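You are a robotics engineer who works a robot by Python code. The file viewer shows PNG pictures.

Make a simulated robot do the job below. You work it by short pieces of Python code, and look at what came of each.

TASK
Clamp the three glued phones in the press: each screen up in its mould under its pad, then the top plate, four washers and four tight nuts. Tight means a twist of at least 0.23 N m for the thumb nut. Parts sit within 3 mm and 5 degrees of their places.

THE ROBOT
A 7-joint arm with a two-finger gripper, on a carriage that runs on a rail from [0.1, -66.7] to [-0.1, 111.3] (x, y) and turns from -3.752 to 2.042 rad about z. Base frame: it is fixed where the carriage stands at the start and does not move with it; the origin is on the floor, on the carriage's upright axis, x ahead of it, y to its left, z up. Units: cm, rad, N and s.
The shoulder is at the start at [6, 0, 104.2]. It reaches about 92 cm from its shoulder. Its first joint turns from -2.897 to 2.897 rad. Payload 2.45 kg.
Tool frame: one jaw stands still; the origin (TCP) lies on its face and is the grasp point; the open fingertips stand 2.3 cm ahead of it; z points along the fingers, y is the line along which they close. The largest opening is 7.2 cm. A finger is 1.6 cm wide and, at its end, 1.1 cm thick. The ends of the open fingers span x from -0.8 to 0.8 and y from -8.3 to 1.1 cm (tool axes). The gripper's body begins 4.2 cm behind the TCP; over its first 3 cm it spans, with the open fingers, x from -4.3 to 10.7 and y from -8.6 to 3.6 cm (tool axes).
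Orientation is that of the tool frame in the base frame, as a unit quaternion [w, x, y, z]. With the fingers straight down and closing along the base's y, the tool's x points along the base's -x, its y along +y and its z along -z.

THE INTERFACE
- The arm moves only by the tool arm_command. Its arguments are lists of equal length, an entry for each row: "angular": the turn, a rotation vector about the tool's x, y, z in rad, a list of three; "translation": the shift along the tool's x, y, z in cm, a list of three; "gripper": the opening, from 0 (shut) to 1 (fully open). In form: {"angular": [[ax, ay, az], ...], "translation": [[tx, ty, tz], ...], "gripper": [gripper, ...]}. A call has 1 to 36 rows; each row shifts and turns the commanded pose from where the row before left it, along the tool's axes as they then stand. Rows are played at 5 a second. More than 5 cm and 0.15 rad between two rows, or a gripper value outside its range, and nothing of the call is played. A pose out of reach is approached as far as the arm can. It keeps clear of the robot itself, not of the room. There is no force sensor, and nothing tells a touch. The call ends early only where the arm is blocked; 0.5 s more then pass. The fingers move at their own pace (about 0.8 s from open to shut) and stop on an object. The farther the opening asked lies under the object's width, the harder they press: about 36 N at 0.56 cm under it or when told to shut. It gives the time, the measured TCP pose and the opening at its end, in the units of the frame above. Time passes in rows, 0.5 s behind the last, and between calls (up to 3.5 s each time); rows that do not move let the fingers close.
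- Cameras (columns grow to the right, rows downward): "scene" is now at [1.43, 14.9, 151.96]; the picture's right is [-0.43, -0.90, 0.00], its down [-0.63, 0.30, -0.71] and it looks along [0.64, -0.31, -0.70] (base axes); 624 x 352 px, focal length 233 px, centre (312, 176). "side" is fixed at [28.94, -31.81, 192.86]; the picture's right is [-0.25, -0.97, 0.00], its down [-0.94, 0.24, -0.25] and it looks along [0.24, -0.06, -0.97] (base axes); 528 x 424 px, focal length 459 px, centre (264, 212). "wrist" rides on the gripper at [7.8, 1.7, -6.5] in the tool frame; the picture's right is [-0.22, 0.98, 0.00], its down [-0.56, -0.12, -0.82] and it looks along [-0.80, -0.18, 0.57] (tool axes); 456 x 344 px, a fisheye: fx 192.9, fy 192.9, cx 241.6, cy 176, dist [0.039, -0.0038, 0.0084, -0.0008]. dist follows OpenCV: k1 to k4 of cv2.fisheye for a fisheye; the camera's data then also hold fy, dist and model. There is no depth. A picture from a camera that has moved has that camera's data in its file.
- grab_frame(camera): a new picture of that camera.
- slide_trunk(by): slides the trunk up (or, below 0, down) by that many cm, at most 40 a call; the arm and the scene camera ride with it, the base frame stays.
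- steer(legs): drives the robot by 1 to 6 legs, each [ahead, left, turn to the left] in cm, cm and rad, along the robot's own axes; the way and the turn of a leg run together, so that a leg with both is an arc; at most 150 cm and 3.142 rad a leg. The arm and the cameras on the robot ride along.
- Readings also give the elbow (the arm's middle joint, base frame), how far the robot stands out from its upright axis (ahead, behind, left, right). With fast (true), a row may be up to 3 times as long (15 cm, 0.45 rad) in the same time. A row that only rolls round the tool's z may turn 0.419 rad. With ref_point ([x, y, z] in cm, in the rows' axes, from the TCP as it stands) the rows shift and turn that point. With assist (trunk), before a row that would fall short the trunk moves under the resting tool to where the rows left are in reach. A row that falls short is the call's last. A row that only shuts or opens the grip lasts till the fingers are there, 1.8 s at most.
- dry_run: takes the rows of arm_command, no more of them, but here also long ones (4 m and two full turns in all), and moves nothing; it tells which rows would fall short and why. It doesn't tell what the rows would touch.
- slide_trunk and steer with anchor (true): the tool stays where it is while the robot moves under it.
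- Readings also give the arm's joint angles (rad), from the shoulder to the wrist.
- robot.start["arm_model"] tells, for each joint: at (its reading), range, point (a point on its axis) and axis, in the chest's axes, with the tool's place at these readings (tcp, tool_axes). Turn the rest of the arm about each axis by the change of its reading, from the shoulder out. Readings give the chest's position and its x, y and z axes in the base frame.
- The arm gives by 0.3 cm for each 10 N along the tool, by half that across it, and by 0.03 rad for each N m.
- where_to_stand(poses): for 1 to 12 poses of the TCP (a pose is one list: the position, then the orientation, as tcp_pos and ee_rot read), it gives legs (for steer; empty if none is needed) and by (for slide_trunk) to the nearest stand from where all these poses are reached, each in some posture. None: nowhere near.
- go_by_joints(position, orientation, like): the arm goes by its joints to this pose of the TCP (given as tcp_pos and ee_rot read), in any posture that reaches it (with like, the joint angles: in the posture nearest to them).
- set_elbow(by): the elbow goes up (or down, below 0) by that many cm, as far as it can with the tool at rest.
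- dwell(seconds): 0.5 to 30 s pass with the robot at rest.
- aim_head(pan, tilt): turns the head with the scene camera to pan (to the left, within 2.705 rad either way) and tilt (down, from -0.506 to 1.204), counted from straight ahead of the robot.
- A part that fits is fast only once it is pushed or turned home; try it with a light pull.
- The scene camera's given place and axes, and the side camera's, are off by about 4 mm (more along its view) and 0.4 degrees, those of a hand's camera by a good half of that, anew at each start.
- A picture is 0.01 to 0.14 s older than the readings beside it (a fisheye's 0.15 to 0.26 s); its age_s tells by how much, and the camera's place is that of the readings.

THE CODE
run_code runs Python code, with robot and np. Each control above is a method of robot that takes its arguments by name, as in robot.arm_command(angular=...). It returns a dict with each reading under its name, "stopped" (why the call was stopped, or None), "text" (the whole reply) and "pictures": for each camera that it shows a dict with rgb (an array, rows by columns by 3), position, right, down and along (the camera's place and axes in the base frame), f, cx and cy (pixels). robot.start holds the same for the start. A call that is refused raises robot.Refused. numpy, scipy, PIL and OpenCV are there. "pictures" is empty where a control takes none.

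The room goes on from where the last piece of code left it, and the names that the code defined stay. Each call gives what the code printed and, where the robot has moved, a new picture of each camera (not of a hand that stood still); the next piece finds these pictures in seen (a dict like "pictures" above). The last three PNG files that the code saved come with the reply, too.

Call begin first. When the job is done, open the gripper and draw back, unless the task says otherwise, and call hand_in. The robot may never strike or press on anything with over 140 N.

Request:
begin()

```text
The code runs in /workdir/runs/start0.
clock: 0.0
tcp_pos: [16.53, -35.82, 110.26]
ee_rot: [0.0, 0.001, 1.0, 0.001]
finger_gap: 7.21
joint angles: [0.52, 0.175, -0.857, 2.068, -0.147, 1.131, -1.768]
elbow: [12.79, -7.12, 143.76]
trunk travel left (down, up): [-52.5, 6.5]
robot x, y, heading: [0.12, -0.2, -0.0]
stands out: [22.3, 22.8, 132.3, 87.7]
chest position: [0.05, -0.04, 104.13]
chest axes: [[1.0, 0.0, 0.0], [0.0, 1.0, 0.0], [0.0, 0.0, 1.0]]
head pan, tilt: [-0.447, 0.78]
at 0 s; pictures: scene, wrist, side
```

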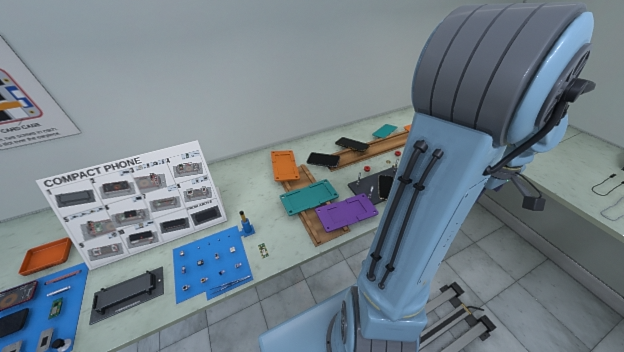

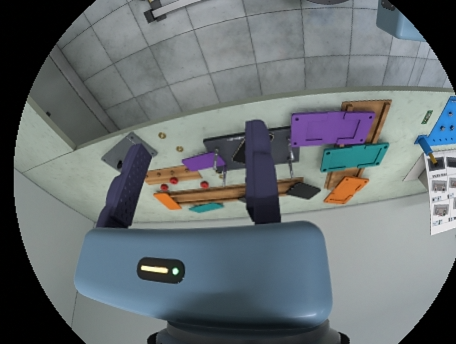

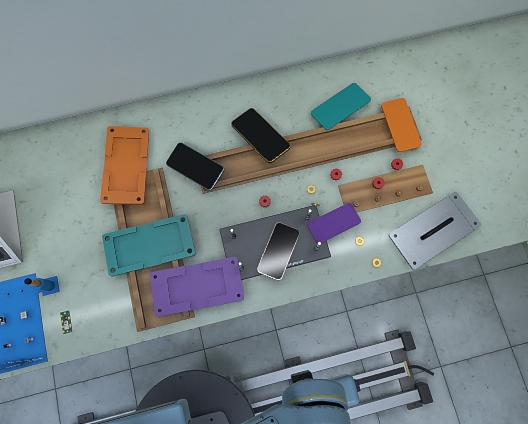

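```python
from PIL import Image
import cv2, json
print(robot.start.keys())
for k,v in robot.start.items():
    if k not in('pictures','text'): print(k,v)
for n,p in robot.start['pictures'].items():
    print(n,{k:v for k,v in p.items() if k!='rgb'})
def save(img,name,box=None,s=3):
    a=img if box is None else img[box[1]:box[3],box[0]:box[2]]
    a=cv2.resize(a,None,fx=s,fy=s,interpolation=cv2.INTER_CUBIC)
    Image.fromarray(a).save(name)
P=robot.start['pictures']
save(P['side']['rgb'],'a.png',(80,70,320,340),5)
save(P['side']['rgb'],'b.png',(270,70,510,300),5)
save(P['wrist']['rgb'],'c.png',None,3)
```

```text
dict_keys(['stopped', 'text', 'clock', 'tcp_pos', 'ee_rot', 'finger_gap', 'joint angles', 'elbow', 'trunk travel left (down, up)', 'robot x, y, heading', 'stands out', 'chest position', 'chest axes', 'head pan, tilt', 'pictures', 'arm_model'])
stopped None
clock 0.0
tcp_pos [16.53, -35.82, 110.26]
ee_rot [0.0, 0.001, 1.0, 0.001]
finger_gap 7.21
joint angles [0.52, 0.175, -0.857, 2.068, -0.147, 1.131, -1.768]
elbow [12.79, -7.12, 143.76]
trunk travel left (down, up) [-52.5, 6.5]
robot x, y, heading [0.12, -0.2, -0.0]
stands out [22.3, 22.8, 132.3, 87.7]
chest position [0.05, -0.04, 104.13]
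chest axes [[1.0, 0.0, 0.0], [0.0, 1.0, 0.0], [0.0, 0.0, 1.0]]
head pan, tilt [-0.447, 0.78]
arm_model {'at': [0.51958, 0.17506, -0.85643, 2.06769, -0.14626, 1.13045, -1.76784], 'range': [[-2.86234, 2.86234], [-1.46608, 2.05949], [-2.56563, 2.56563], [0.03491, 2.56563], [-2.86234, 2.86234], [-2.86234, 2.86234], [-3.00197, 3.00197]], 'point': [[6.0, 0.0, -16.84], [6.0, 0.0, 0.0], [7.84, -1.05, 11.99], [12.85, -7.25, 39.53], [14.63, -17.79, 36.73], [16.62, -35.79, 24.17], [16.62, -35.79, 17.17]], 'axis': [[0.0, 0.0, -1.0], [0.4965, 0.868, 0.0], [0.1512, -0.0865, 0.9847], [0.971, 0.1994, -0.1316], [0.0905, -0.8168, -0.5698], [0.8492, -0.1694, -0.5001], [0.0001, -0.0001, -1.0]], 'slides': [False, False, False, False, False, False, False], 'tcp': [16.63, -35.79, 6.01], 'tool_axes': [[-1.0, -0.0001, -0.0001], [-0.0001, 1.0, -0.0001], [0.0001, -0.0001, -1.0]]}
scene {'position': array([  1.43,  14.9 , 151.96]), 'right': array([-0.4318, -0.9019,  0.    ]), 'down': array([-0.6349,  0.304 , -0.7102]), 'along': array([ 0.6406, -0.3067, -0.704 ]), 'f': 232.8, 'cx': 312.0, 'cy': 176.0, 'age_s': 0.032}
wrist {'position': array([  8.87, -34.01, 116.69]), 'right': array([ 2.173e-01,  9.761e-01, -4.000e-04]), 'down': array([ 0.5599, -0.1243,  0.8191]), 'along': array([ 0.7995, -0.1783, -0.5736]), 'f': 192.9, 'cx': 241.6, 'cy': 176.0, 'fy': 192.9, 'dist': array([ 0.039 , -0.0038,  0.0084, -0.0008]), 'model': 'fisheye', 'age_s': 0.219}
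side {'position': array([ 28.94, -31.81, 192.86]), 'right': array([-0.2486, -0.9686,  0.    ]), 'down': array([-0.9384,  0.2409, -0.2478]), 'along': array([ 0.2401, -0.0616, -0.9688]), 'f': 459.4, 'cx': 264.0, 'cy': 212.0, 'age_s': 0.025}
at 0 s; pictures: a.png, b.png, c.png
```

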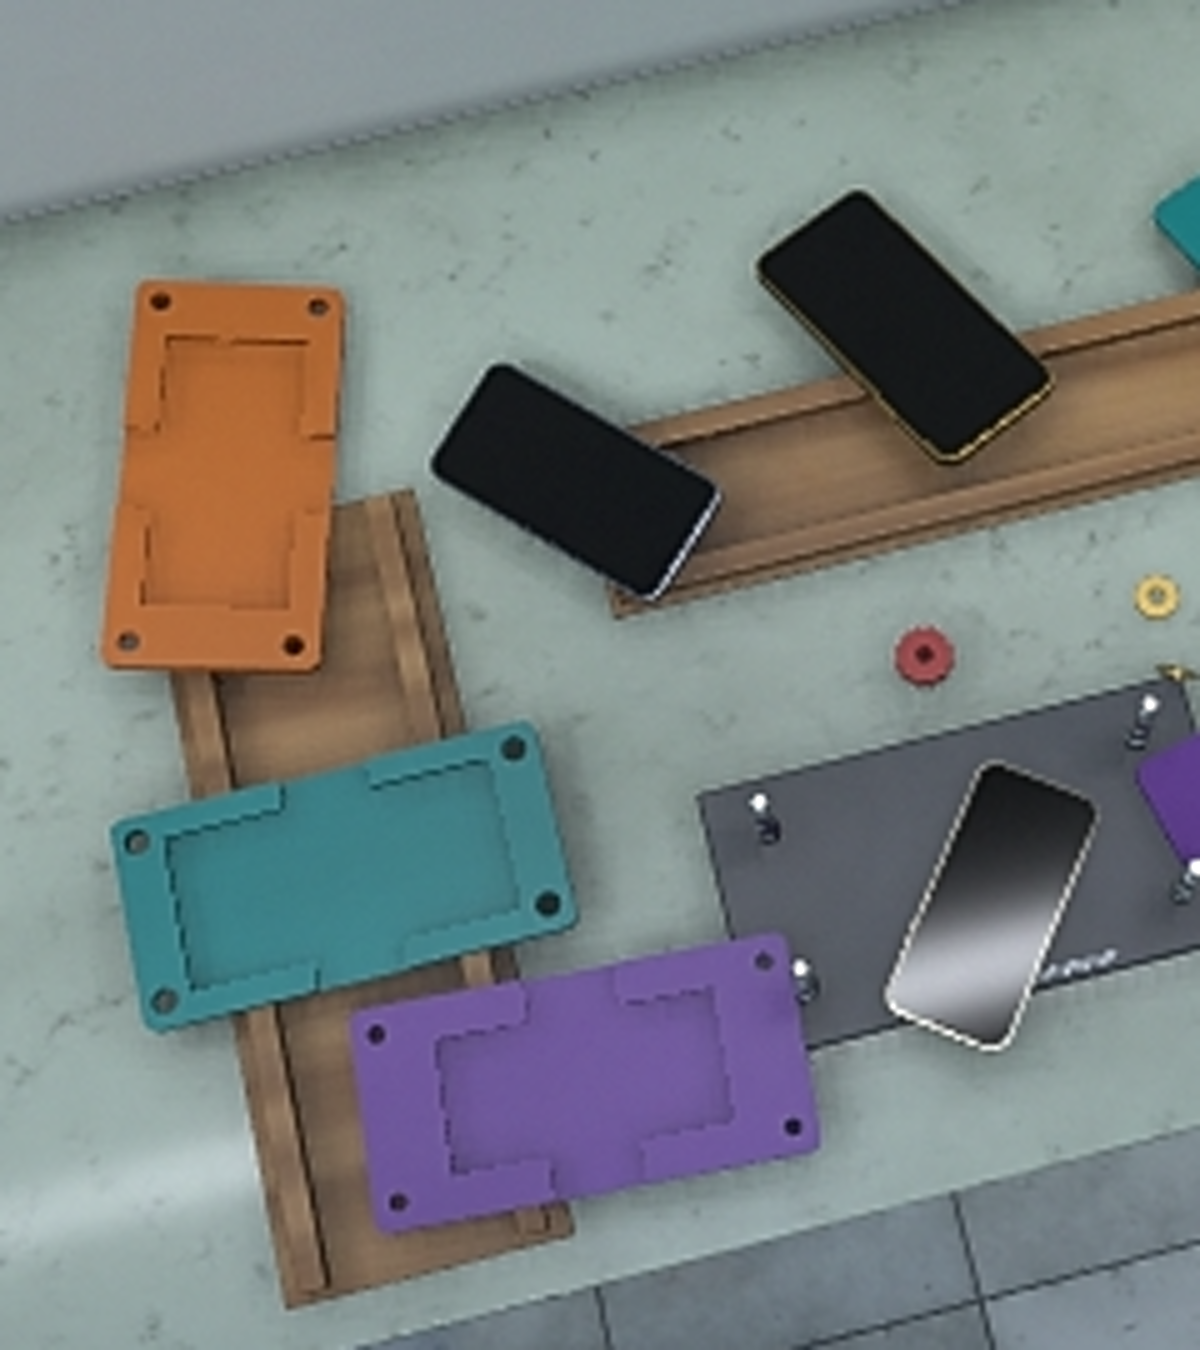

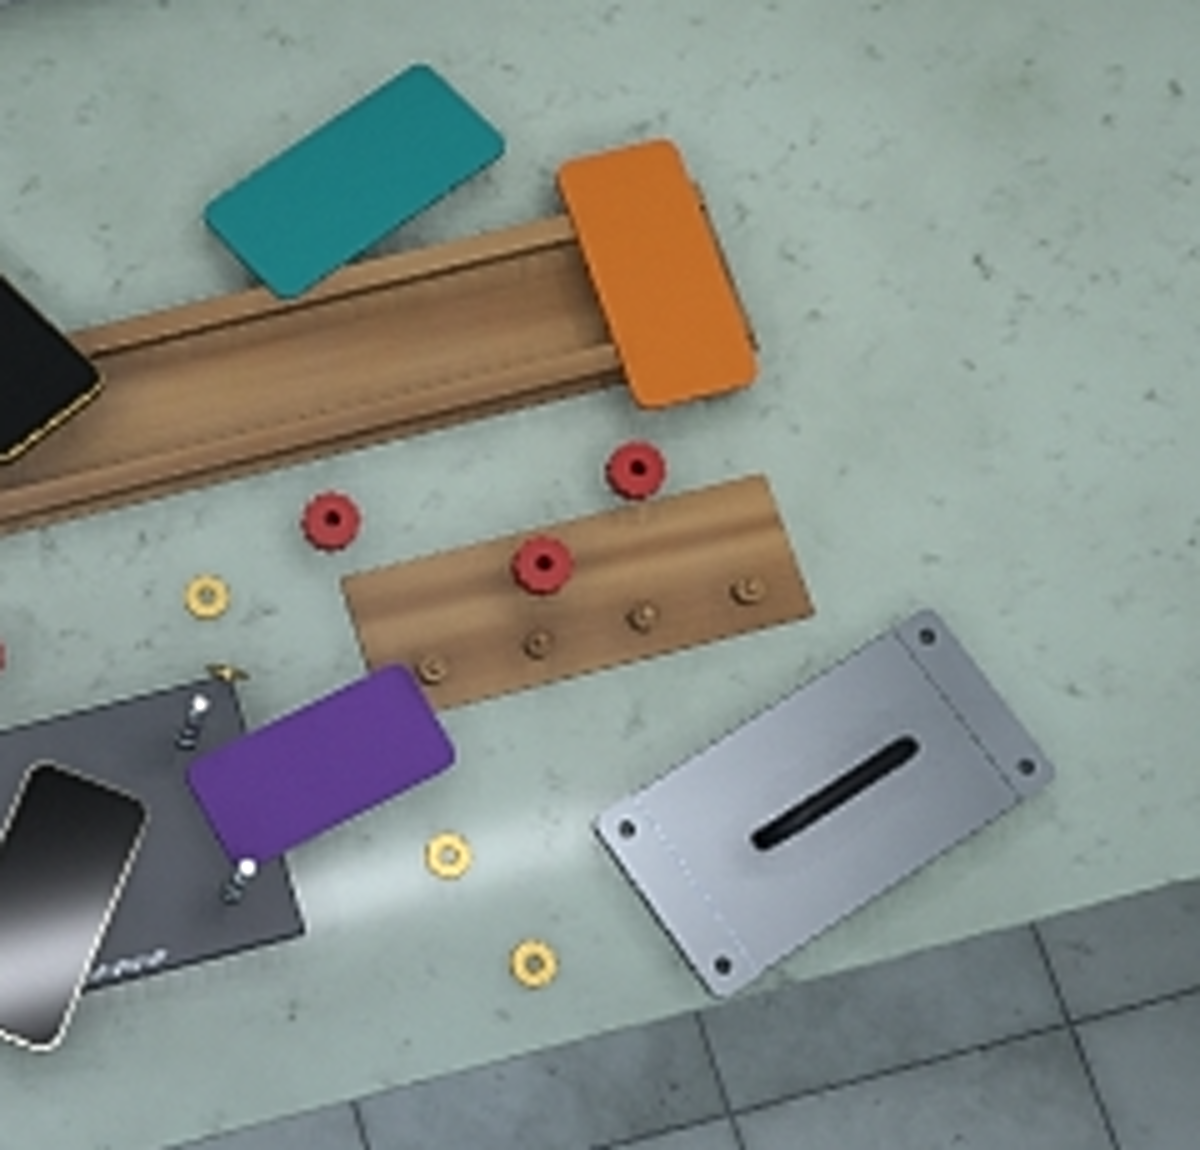

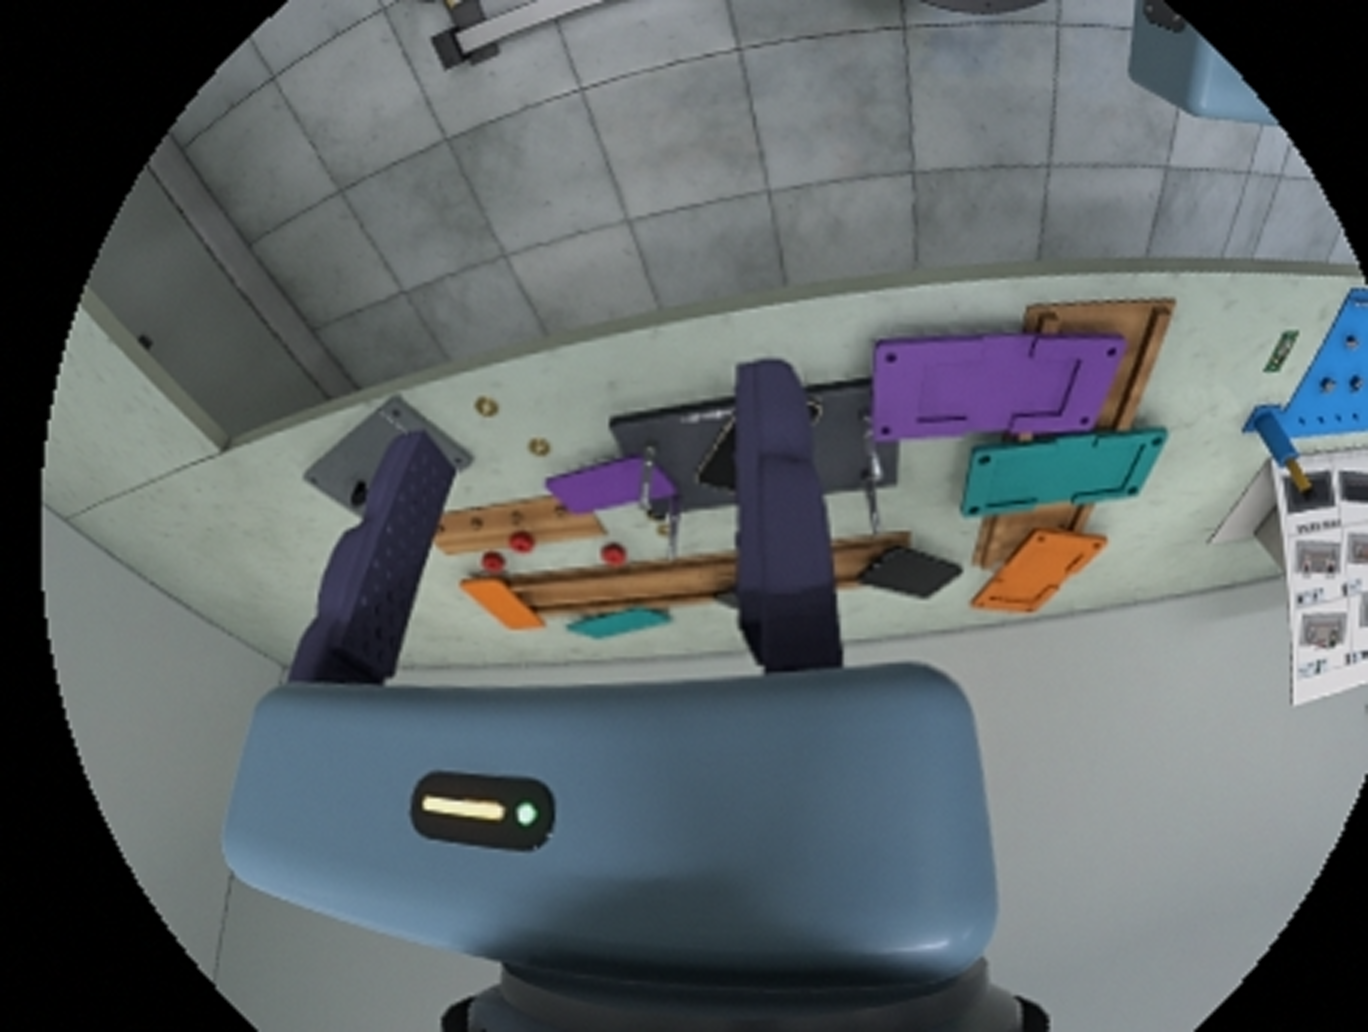

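```python
from scipy.spatial.transform import Rotation as Rot
def q2R(q): return Rot.from_quat([q[1],q[2],q[3],q[0]]).as_matrix()
def R2q(R):
    q=Rot.from_matrix(R).as_quat(); return [q[3],q[0],q[1],q[2]]
def ray(p,u,v):
    x=(u-p['cx'])/p['f']; y=(v-p['cy'])/p.get('fy',p['f'])
    if p.get('model')=='fisheye':
        td=np.hypot(x,y); k=p['dist']; th=td
        for _ in range(20):
            t2=th*th
            f=th*(1+k[0]*t2+k[1]*t2**2+k[2]*t2**3+k[3]*t2**4)-td
            df=1+3*k[0]*t2+5*k[1]*t2**2+7*k[2]*t2**3+9*k[3]*t2**4
            th-=f/df
        s=np.sin(th)/max(td,1e-9); d=np.array([x*s,y*s,np.cos(th)])
    else: d=np.array([x,y,1.0])
    d=d[0]*p['right']+d[1]*p['down']+d[2]*p['along']
    return np.array(p['position'],float),d/np.linalg.norm(d)
def proj(p,X):
    X=np.atleast_2d(np.array(X,float))-p['position']
    c=np.stack([X@p['right'],X@p['down'],X@p['along']],1)
    if p.get('model')=='fisheye':
        r=np.hypot(c[:,0],c[:,1]); th=np.arctan2(r,c[:,2]); k=p['dist']; t2=th*th
        td=th*(1+k[0]*t2+k[1]*t2**2+k[2]*t2**3+k[3]*t2**4)
        s=td/np.maximum(r,1e-9)
        return np.stack([p['cx']+p['f']*c[:,0]*s,p['cy']+p['fy']*c[:,1]*s],1)
    return np.stack([p['cx']+p['f']*c[:,0]/c[:,2],p['cy']+p['f']*c[:,1]/c[:,2]],1)
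def onz(p,u,v,z):
    o,d=ray(p,u,v); return o+d*(z-o[2])/d[2]
def tri(obs):
    A=np.zeros((3,3));b=np.zeros(3);rs=[]
    for p,u,v in obs:
        o,d=ray(p,u,v);M=np.eye(3)-np.outer(d,d);A+=M;b+=M@o;rs.append((o,M))
    X=np.linalg.solve(A,b)
    return X,[float(np.linalg.norm(M@(X-o))) for o,M in rs]
S0=P['side'];W0=P['wrist'];C0=P['scene']
np.set_printoptions(precision=2,suppress=True,linewidth=160)
print('washer',tri([(S0,270+534/5,70+964/5),(W0,486/3,407/3)]))
print('washer',tri([(S0,270+448/5,70+856/5),(W0,540/3,447/3)]))
print('rack corner',tri([(S0,80+288/5,70+1305/5),(W0,1175/3,299/3)]))
print('pcb',tri([(S0,66,322),(W0,1281/3,352/3),(C0,263,250)]))
r=robot.aim_head(pan=-0.85,tilt=0.85)
print(r['text'])
```

```text
washer (array([ 37.57, -62.9 ,  79.15]), [0.06271207137199376, 0.06271207137198985])
washer (array([ 43.86, -60.33,  79.16]), [0.11289424175211346, 0.11289424175210269])
rack corner (array([35.83, -2.4 , 80.28]), [0.36272621035500086, 0.362726210354997])
pcb (array([42.09, 13.42, 80.62]), [0.2438679623416112, 0.2678561416166375, 0.07718412340476004])
clock: 1.3
tcp_pos: [16.53, -35.81, 110.26]
ee_rot: [0.0, 0.001, 1.0, 0.001]
finger_gap: 7.21
joint angles: [0.52, 0.175, -0.857, 2.068, -0.147, 1.131, -1.768]
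elbow: [12.79, -7.12, 143.76]
trunk travel left (down, up): [-52.5, 6.5]
robot x, y, heading: [0.12, -0.2, -0.0]
stands out: [22.3, 22.8, 132.3, 87.7]
chest position: [0.05, -0.04, 104.13]
chest axes: [[1.0, 0.0, 0.0], [0.0, 1.0, 0.0], [0.0, 0.0, 1.0]]
head pan, tilt: [-0.848, 0.85]
at 1 s; pictures: scene, wrist, side
```

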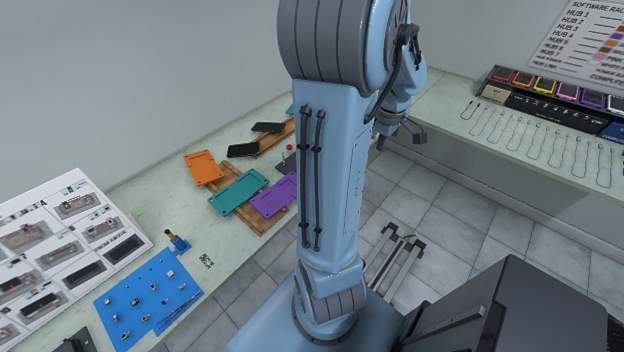

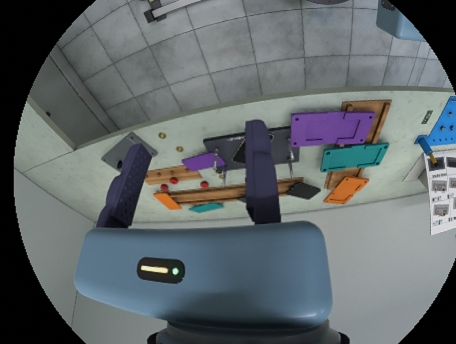

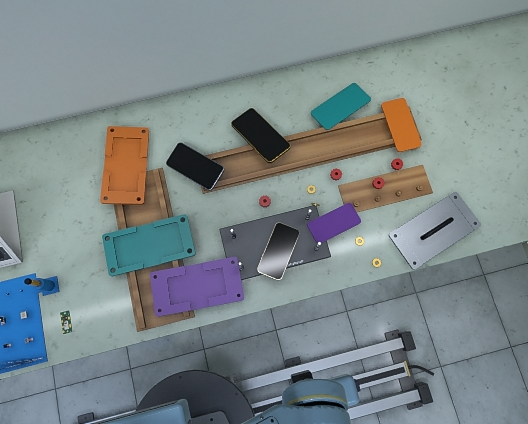

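```python
class St: pass
st=St(); st.r=r; st.grip=1.0
def upd(r):
    st.r=r; st.p=np.array(r['tcp_pos']); st.R=q2R(r['ee_rot']); return r
def show(r=None):
    r=r or st.r
    R=q2R(r['ee_rot'])
    print('t',r['clock'],'tcp',r['tcp_pos'],'z',R[:,2].round(3).tolist(),'y',R[:,1].round(3).tolist(),'gap',r['finger_gap'],'J',r['joint angles'],'stop',r['stopped'])
def Rdown(yaw_deg=0):
    # yaw 0: tool y = base +y, tool x = base -x
    return Rot.from_euler('z',yaw_deg,degrees=True).as_matrix()@np.array([[-1,0,0],[0,1,0],[0,0,-1.]])
def rows_between(p0,R0,p1,R1,step=3.0,astep=0.13,n=None):
    rv=Rot.from_matrix(R0.T@R1).as_rotvec()
    if n is None: n=int(max(1,np.ceil(np.linalg.norm(p1-p0)/step-1e-6),np.ceil(np.linalg.norm(rv)/astep-1e-6)))
    A=[];T=[];R=R0.copy()
    for i in range(n):
        T.append((R.T@((p1-p0)/n)).tolist()); A.append((rv/n).tolist())
        R=R@Rot.from_rotvec(rv/n).as_matrix()
    return A,T
r=upd(robot.steer(legs=[[0,-36,0]])); print(r['text'])
r=upd(robot.aim_head(pan=-0.3,tilt=0.95))
```

```text
clock: 3.5
tcp_pos: [16.59, -71.98, 110.22]
ee_rot: [0.0, 0.002, 1.0, 0.0]
finger_gap: 7.21
joint angles: [0.52, 0.176, -0.857, 2.066, -0.147, 1.131, -1.77]
elbow: [12.71, -43.38, 143.68]
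trunk travel left (down, up): [-52.5, 6.5]
robot x, y, heading: [-0.2, -35.89, -0.001]
stands out: [22.3, 22.8, 168.4, 51.7]
chest position: [0.04, -36.21, 104.36]
chest axes: [[1.0, -0.0031, 0.0], [0.0031, 1.0, 0.0005], [0.0, -0.0005, 1.0]]
head pan, tilt: [-0.848, 0.85]
at 5 s; pictures: scene, wrist, side
```

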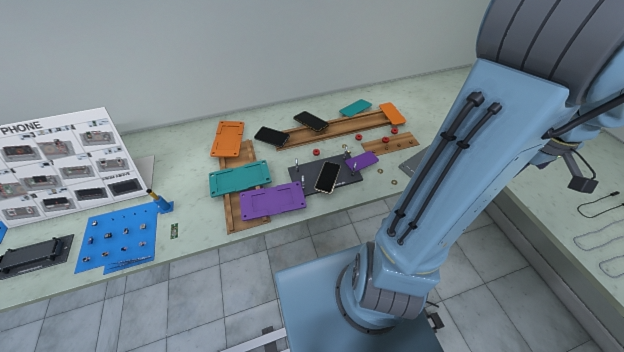

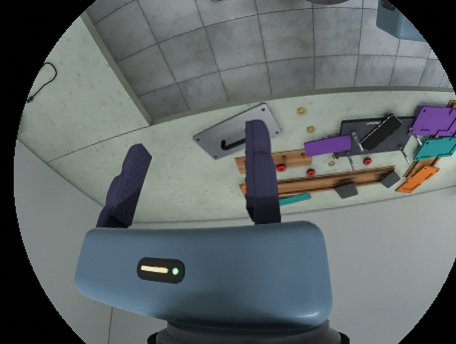

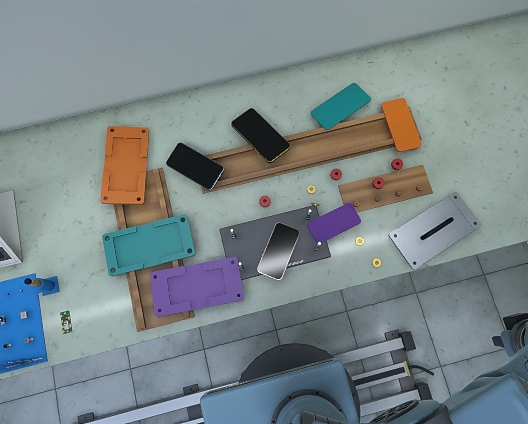

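```python
def send(A,T,G,**kw):
    r=None
    for i in range(0,len(A),36):
        r=upd(robot.arm_command(angular=A[i:i+36],translation=T[i:i+36],gripper=G[i:i+36],**kw))
        if r['stopped']: print('STOPPED:',r['stopped']); break
    st.grip=G[-1]
    return r
def move(p,R=None,g=None,step=3.0,astep=0.13,n=None,q=False):
    p=np.array(p,float); R=st.R if R is None else R; g=st.grip if g is None else g
    A,T=rows_between(st.p,st.R,p,R,step,astep,n)
    r=send(A,T,[g]*len(A))
    if not q: show(r)
    return r
def dry(p,R):
    A,T=rows_between(st.p,st.R,np.array(p,float),R,n=10)
    return robot.dry_run(angular=A,translation=T,gripper=[st.grip]*len(A))['text']
print(dry([35,-40,108],Rdown(0)))
r=move([35,-40,108],Rdown(0))
print(r['text'])
views=[]
def snap(cam='wrist',keep=True):
    r=robot.grab_frame(camera=cam); p=r['pictures'][cam]; p=dict(p); p['tp']=st.p.copy(); p['tR']=st.R.copy()
    if keep: views.append(p)
    return p
w=snap(); print(len(views)-1, w['position'],w['age_s']); save(w['rgb'],'a.png',None,3)
```

```text
every row is in reach
t 7.9 tcp [35.01, -40.0, 108.15] z [0.0, 0.0, -1.0] y [0.004, 1.0, 0.0] gap 7.21 J [-0.077, -0.035, -0.202, 2.327, -0.276, 0.991, -0.382] stop None
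clock: 7.9
tcp_pos: [35.01, -40.0, 108.15]
ee_rot: [0.0, 0.002, 1.0, 0.0]
finger_gap: 7.21
joint angles: [-0.077, -0.035, -0.202, 2.327, -0.276, 0.991, -0.382]
elbow: [8.45, -36.67, 145.06]
joints allow a turn about the tool's z of: [3.316, -2.618]
trunk travel left (down, up): [-52.5, 6.5]
robot x, y, heading: [-0.2, -35.87, -0.001]
stands out: [40.8, 22.8, 168.4, 51.7]
chest position: [0.07, -36.01, 104.28]
chest axes: [[1.0, -0.0031, 0.0002], [0.0031, 1.0, 0.0002], [-0.0002, -0.0002, 1.0]]
head pan, tilt: [-0.302, 0.948]
0 [ 27.26 -38.24 114.7 ] 0.218
at 8 s; pictures: scene, wrist, side, a.png
```

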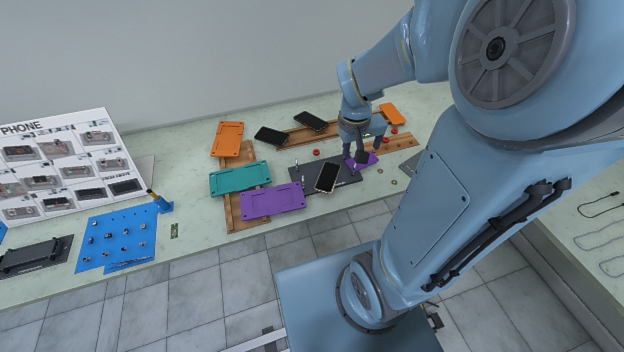

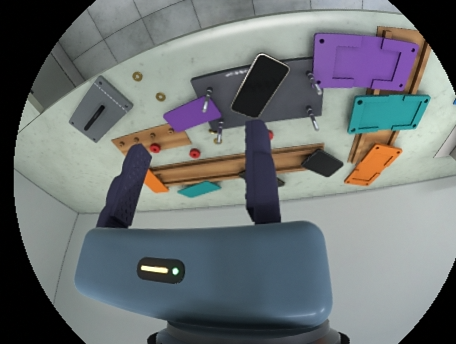

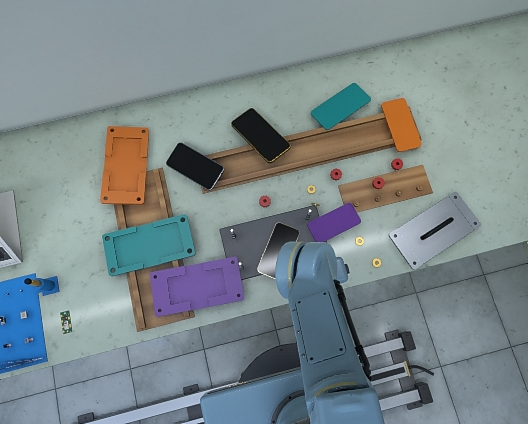

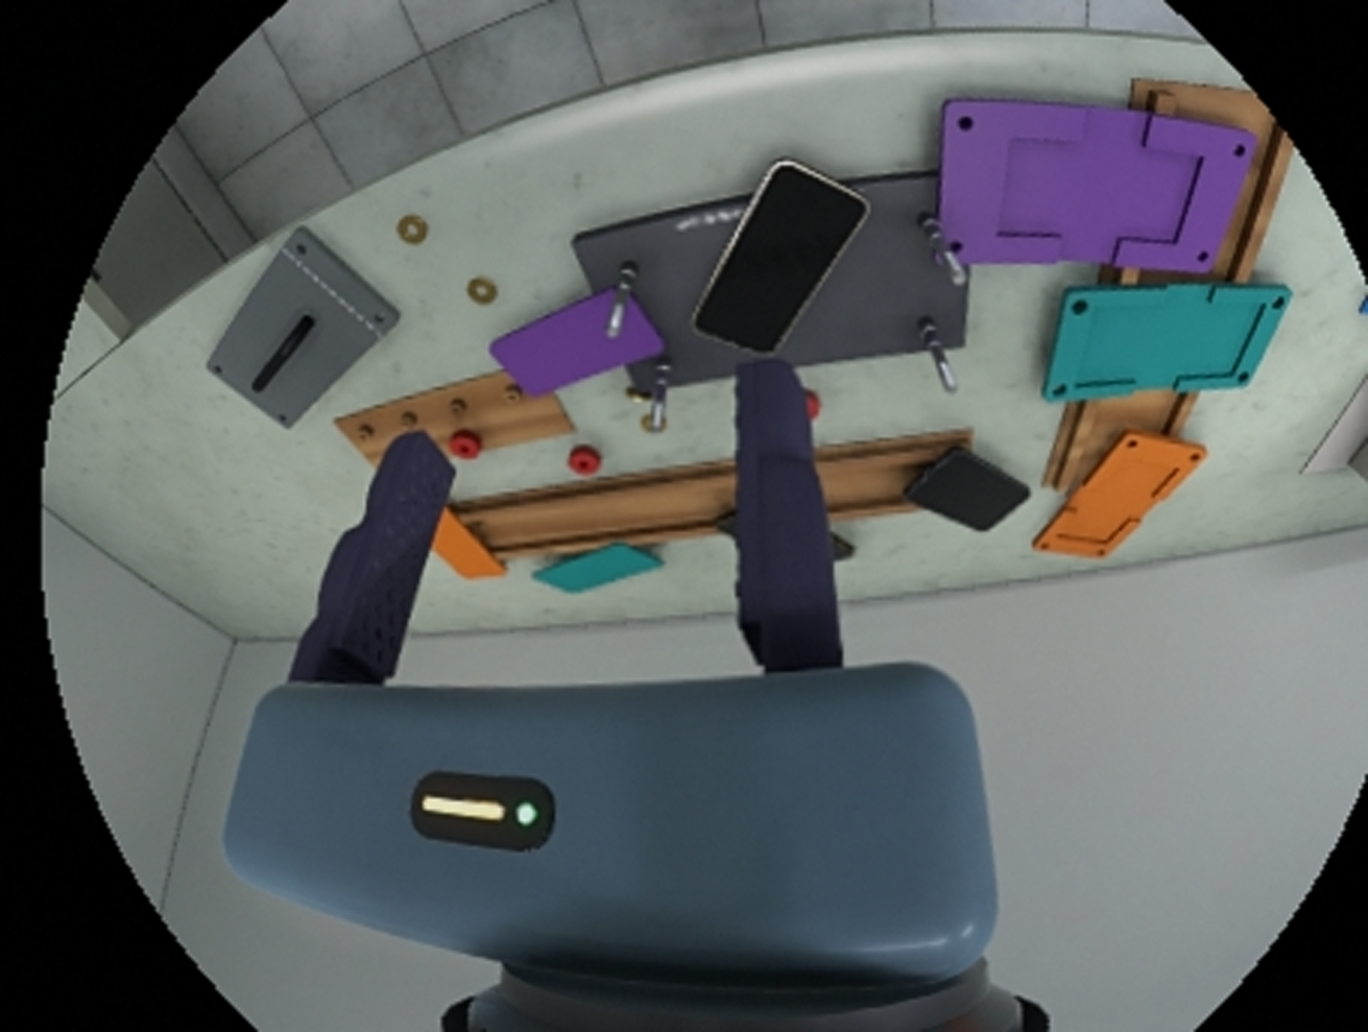

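```python
def T2(a,b): 
    X,e=tri([(S0,a[0]-0.4,a[1]-0.4),(w,b[0]/3-0.33,b[1]/3-0.33)]); return X,round(e[0],2)
A_=lambda u,v:(80+u/5,70+v/5)
B_=lambda u,v:(270+u/5,70+v/5)
for nm,a,b in [('postFL',A_(759,803),(950,385)),('postNL',A_(800,968),(960,277)),('postFR',A_(1150,705),(659,425)),('postNR',B_(247,867),(613,330)),
 ('base NR',B_(304,932),(573,240)),('base FL',A_(698,797),(965,346)),('wash1',B_(534,964),(412,229)),('wash2',B_(448,856),(482,290)),
 ('nut',B_(333,518),(585,463)),('nut board',B_(543,563),(465,447)),
 ('pm hole NR',A_(793,1127),(965,123)),('pm hole FR',A_(763,961),(956,246)),('pm hole NL',A_(398,1202),(1239,150)),('pm hole FL',A_(376,1034),(1203,257)),
 ('tm NR',A_(547,903),(1080,307)),('tm FR',A_(513,748),(1059,382)),('tm NL',A_(164,1001),(1279,302)),('tm FL',A_(136,841),(1243,378)),
 ('om NR',A_(293,645),(1131,443)),('om NL',A_(127,641),(1196,455)),('om FR',A_(318,306),(1043,546)),('om FL',A_(160,301),(1101,551)),
 ('tp1',B_(723,965),(301,249)),('tp2',B_(627,829),(379,319)),('tp3',B_(927,636),(283,419)),('tp4',B_(1027,767),(217,369)),
 ]:
    print(nm,*T2(a,b))
```

```text
postFL [ 52.52 -29.82  87.84] 0.22
postNL [ 44.38 -29.82  88.36] 0.29
postFR [ 52.86 -48.92  87.06] 0.22
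postNR [ 44.76 -49.04  87.05] 0.1
base NR [ 42.14 -52.28  78.66] 0.08
base FL [ 55.02 -26.79  81.22] 0.29
wash1 [ 37.64 -63.24  78.01] 0.11
wash2 [ 44.04 -60.64  78.13] 0.03
nut [ 62.34 -59.59  80.05] 0.1
nut board [ 57.14 -69.41  80.37] 0.06
pm hole NR [ 37.93 -27.7   82.67] 0.26
pm hole FR [ 46.09 -28.07  82.04] 0.28
pm hole NL [39.14 -9.12 83.16] 0.19
pm hole FL [47.12 -9.57 83.08] 0.19
tm NR [ 51.37 -18.63  82.54] 0.25
tm FR [ 59.62 -18.38  81.41] 0.37
tm NL [51.19 -0.04 83.01] 0.2
tm FL [59.29 -0.03 82.96] 0.15
om NR [67.49 -9.03 82.09] 0.17
om NL [69.28 -1.21 83.12] 0.3
om FR [ 86.   -13.54  80.83] 0.05
om FL [87.82 -5.61 81.71] 0.18
tp1 [ 35.05 -72.04  79.12] 0.23
tp2 [ 42.92 -69.57  79.18] 0.1
tp3 [ 48.6  -87.69  79.37] 0.18
tp4 [ 40.73 -90.23  79.29] 0.28
at 8 s; pictures: none, as the robot has not moved
```

```python
def look(p,R,g=None,q=True):
    move(p,R,g,q=q); upd(robot.dwell(seconds=0.5)); return snap()
def ortho(p,z,xr,yr,res=0.05,grid=None):
    xs=np.arange(xr[1],xr[0],-res); ys=np.arange(yr[1],yr[0],-res)
    X,Y=np.meshgrid(xs,ys,indexing='ij')
    uv=proj(p,np.stack([X.ravel(),Y.ravel(),np.full(X.size,z)],1)).astype(np.float32)
    im=cv2.remap(p['rgb'],uv[:,0].reshape(X.shape),uv[:,1].reshape(X.shape),cv2.INTER_CUBIC)
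    if grid:
        im=im.copy()
        for x in np.arange(np.ceil(xr[0]/grid)*grid,xr[1],grid):
            v=int(round((xr[1]-x)/res)); cv2.line(im,(0,v),(14,v),(255,255,0),1); cv2.putText(im,'%g'%x,(16,v+4),0,0.4,(255,255,0),1)
            for y in np.arange(np.ceil(yr[0]/grid)*grid,yr[1],grid):
                u=int(round((yr[1]-y)/res)); cv2.drawMarker(im,(u,v),(255,255,0),cv2.MARKER_CROSS,5,1)
        for y in np.arange(np.ceil(yr[0]/grid)*grid,yr[1],grid):
            u=int(round((yr[1]-y)/res)); cv2.line(im,(u,0),(u,10),(255,255,0),1); cv2.putText(im,'%g'%y,(u-12,22),0,0.4,(255,255,0),1)
    return im
def sv(im,name): Image.fromarray(im).save(name)
def flip(p,s=3): return cv2.resize(p['rgb'][::-1,::-1],None,fx=s,fy=s,interpolation=cv2.INTER_CUBIC)
w1=look([42,-42,97],Rdown(0),g=0.0); show()
w2=look([42,-66,97],Rdown(0)); show()
w3=look([42,-18,97],Rdown(0)); show()
save(w1['rgb'],'a.png',(0,0,456,240),3);save(w2['rgb'],'b.png',(0,0,456,240),3);save(w3['rgb'],'c.png',(0,0,456,240),3)
```

```text
t 9.9 tcp [41.82, -42.03, 96.75] z [-0.002, -0.002, -1.0] y [-0.006, 1.0, -0.002] gap 0.04 J [0.002, 0.342, -0.185, 2.286, -0.031, 0.607, -0.447] stop None
t 12.4 tcp [42.13, -65.82, 97.13] z [-0.002, -0.002, -1.0] y [-0.006, 1.0, -0.002] gap 0.04 J [0.532, 0.517, -0.202, 1.936, -0.063, 0.82, -1.047] stop None
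t 16.5 tcp [42.26, -18.08, 97.28] z [0.0, 0.006, -1.0] y [0.004, 1.0, 0.006] gap 0.04 J [-0.588, 0.398, -0.159, 2.154, -0.054, 0.689, 0.162] stop None
at 16 s; pictures: scene, wrist, side, a.png, b.png, c.png
```

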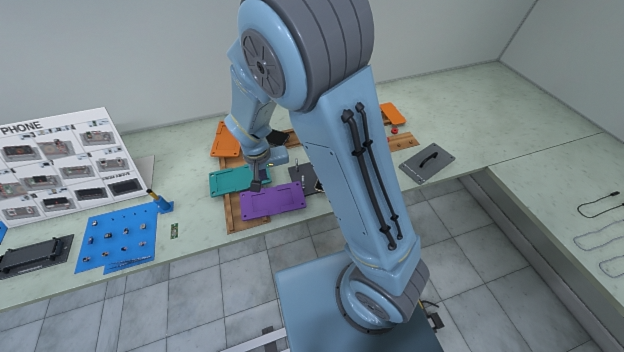

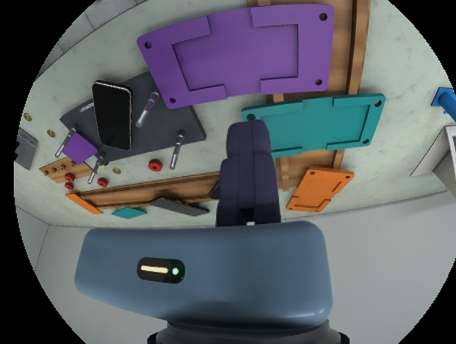

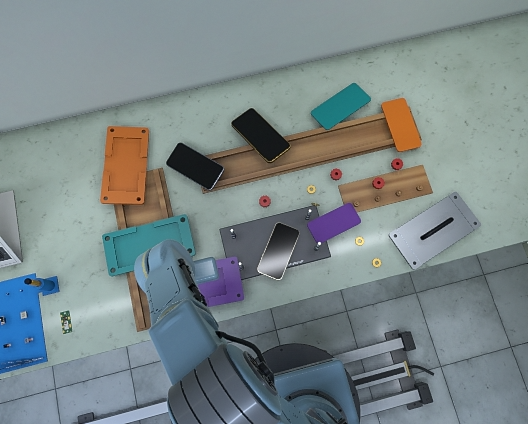

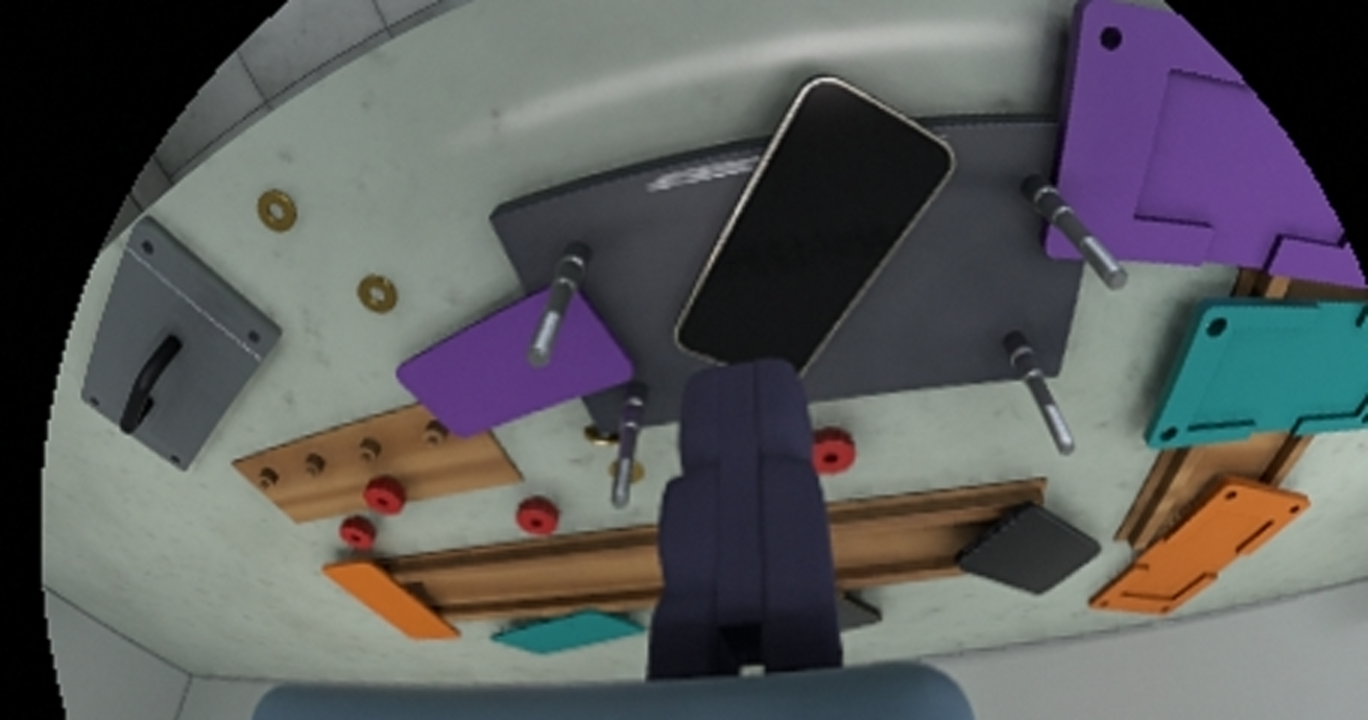

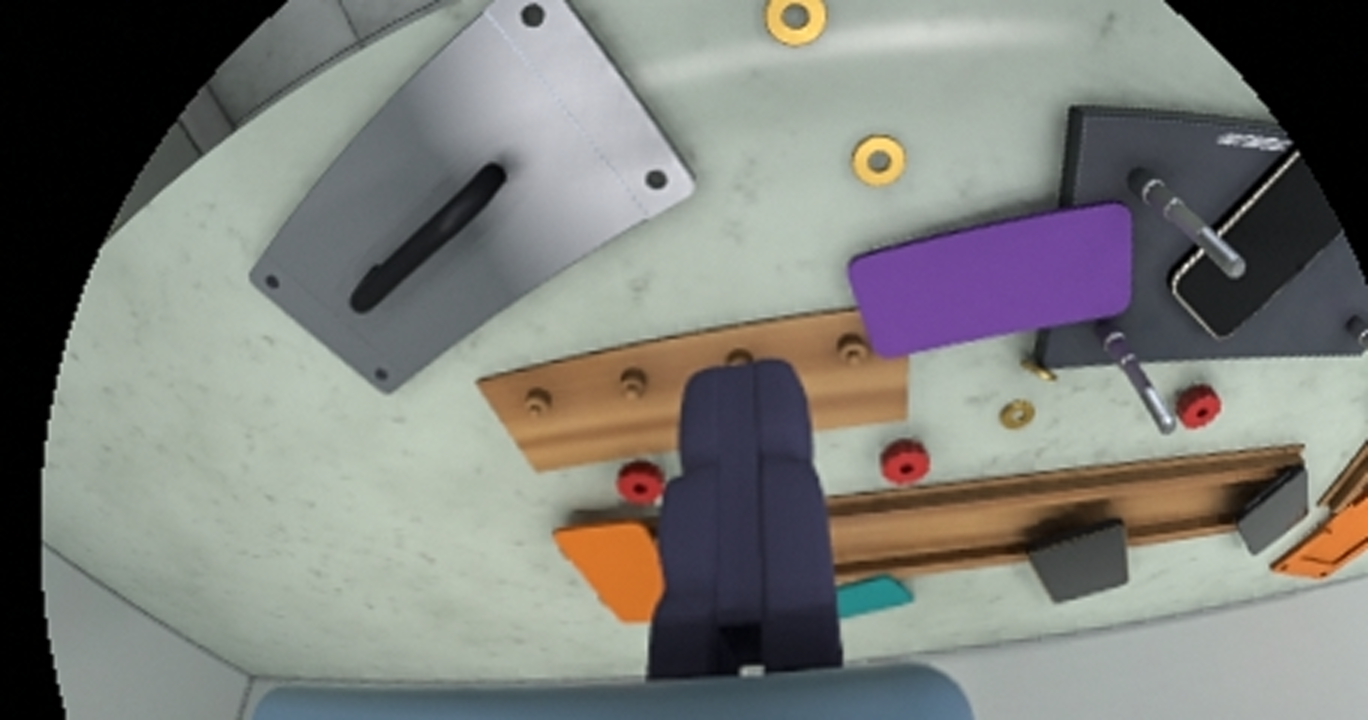

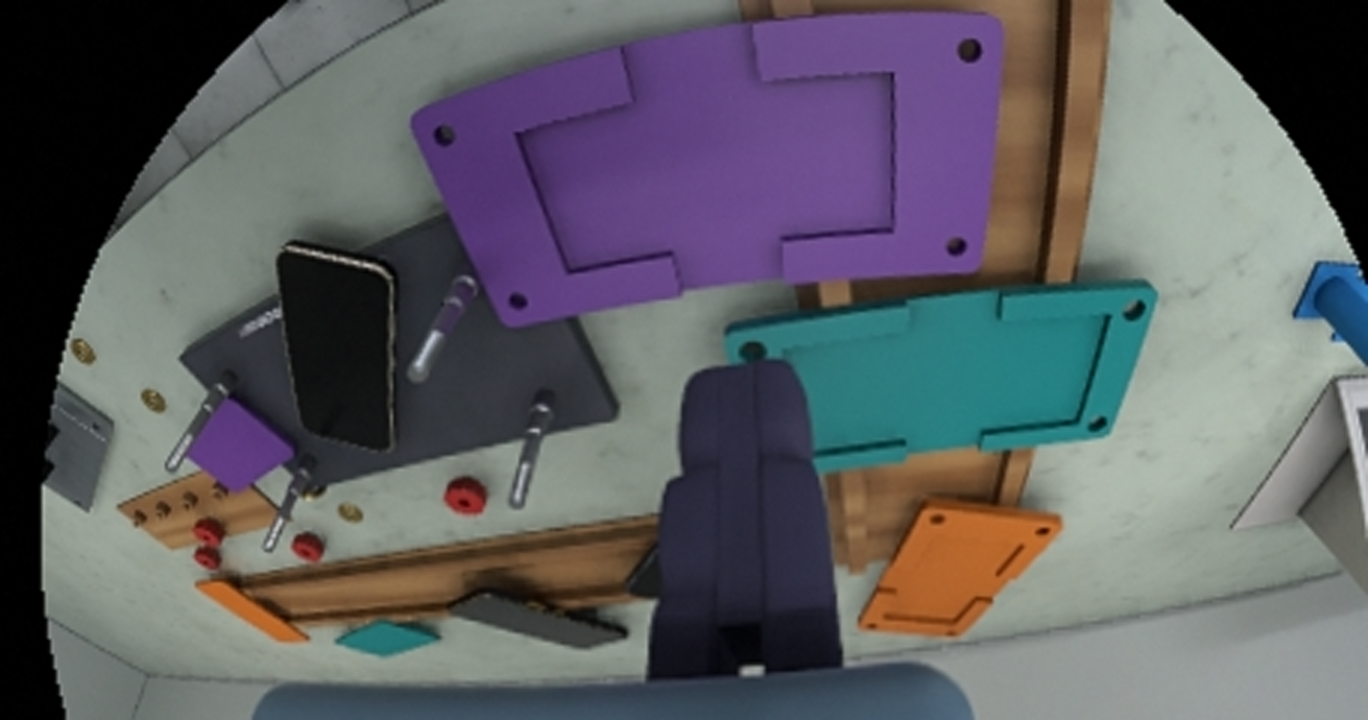

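```python
for i in range(3):
    r=upd(robot.arm_command(angular=[[0,0,0]],translation=[[0,0,0]],gripper=[0])); show()
for i in range(3):
    r=upd(robot.arm_command(angular=[[0,0,0]],translation=[[0,0,-0.1]],gripper=[0])); show()
r=upd(robot.arm_command(angular=[[0,0,0]],translation=[[0,0,0.3]],gripper=[0])); show()
r=upd(robot.dwell(seconds=1)); show()
w4=look([64,-18,97],Rdown(0)); show()
w5=look([64,-42,97],Rdown(0)); show()
w6=look([62,-68,97],Rdown(0)); show()
save(w4['rgb'],'a.png',(0,0,456,240),3);save(w5['rgb'],'b.png',(0,0,456,240),3);save(w6['rgb'],'c.png',(0,0,456,240),3)
```

```text
t 16.7 tcp [42.26, -18.08, 97.28] z [0.0, 0.006, -1.0] y [0.004, 1.0, 0.006] gap 0.04 J [-0.588, 0.398, -0.159, 2.154, -0.054, 0.689, 0.161] stop None
t 17.0 tcp [42.26, -18.09, 97.28] z [0.0, 0.006, -1.0] y [0.004, 1.0, 0.006] gap 0.04 J [-0.588, 0.398, -0.159, 2.154, -0.054, 0.689, 0.161] stop None
t 17.3 tcp [42.26, -18.09, 97.28] z [0.0, 0.006, -1.0] y [0.004, 1.0, 0.006] gap 0.04 J [-0.588, 0.398, -0.159, 2.154, -0.054, 0.689, 0.161] stop None
t 17.9 tcp [42.34, -18.21, 97.45] z [0.0, 0.006, -1.0] y [0.004, 1.0, 0.006] gap 0.04 J [-0.588, 0.394, -0.161, 2.152, -0.056, 0.695, 0.161] stop None
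t 18.6 tcp [42.32, -18.19, 97.67] z [0.0, 0.006, -1.0] y [0.004, 1.0, 0.006] gap 0.04 J [-0.592, 0.393, -0.161, 2.154, -0.058, 0.696, 0.162] stop None
t 19.1 tcp [42.36, -18.2, 97.72] z [0.0, 0.006, -1.0] y [0.004, 1.0, 0.006] gap 0.04 J [-0.59, 0.391, -0.161, 2.152, -0.059, 0.7, 0.162] stop None
t 19.6 tcp [42.29, -18.1, 97.25] z [0.0, 0.006, -1.0] y [0.004, 1.0, 0.006] gap 0.04 J [-0.59, 0.398, -0.159, 2.155, -0.054, 0.689, 0.162] stop None
t 20.6 tcp [42.28, -18.11, 97.28] z [0.0, 0.006, -1.0] y [0.004, 1.0, 0.006] gap 0.04 J [-0.59, 0.398, -0.159, 2.155, -0.054, 0.689, 0.162] stop None
t 23.2 tcp [64.03, -17.9, 96.87] z [0.004, 0.004, -1.0] y [0.002, 1.0, 0.004] gap 0.04 J [-0.389, 0.799, -0.143, 1.361, -0.187, 1.154, -0.098] stop None
t 25.9 tcp [63.88, -42.18, 97.08] z [0.002, -0.002, -1.0] y [0.0, 1.0, -0.002] gap 0.04 J [0.021, 0.737, -0.131, 1.487, -0.185, 1.08, -0.475] stop None
t 28.6 tcp [62.03, -68.0, 97.07] z [0.002, -0.002, -1.0] y [0.0, 1.0, -0.002] gap 0.04 J [0.456, 0.888, -0.115, 1.168, -0.257, 1.279, -0.932] stop None
at 29 s; pictures: scene, wrist, side, a.png, b.png, c.png
```

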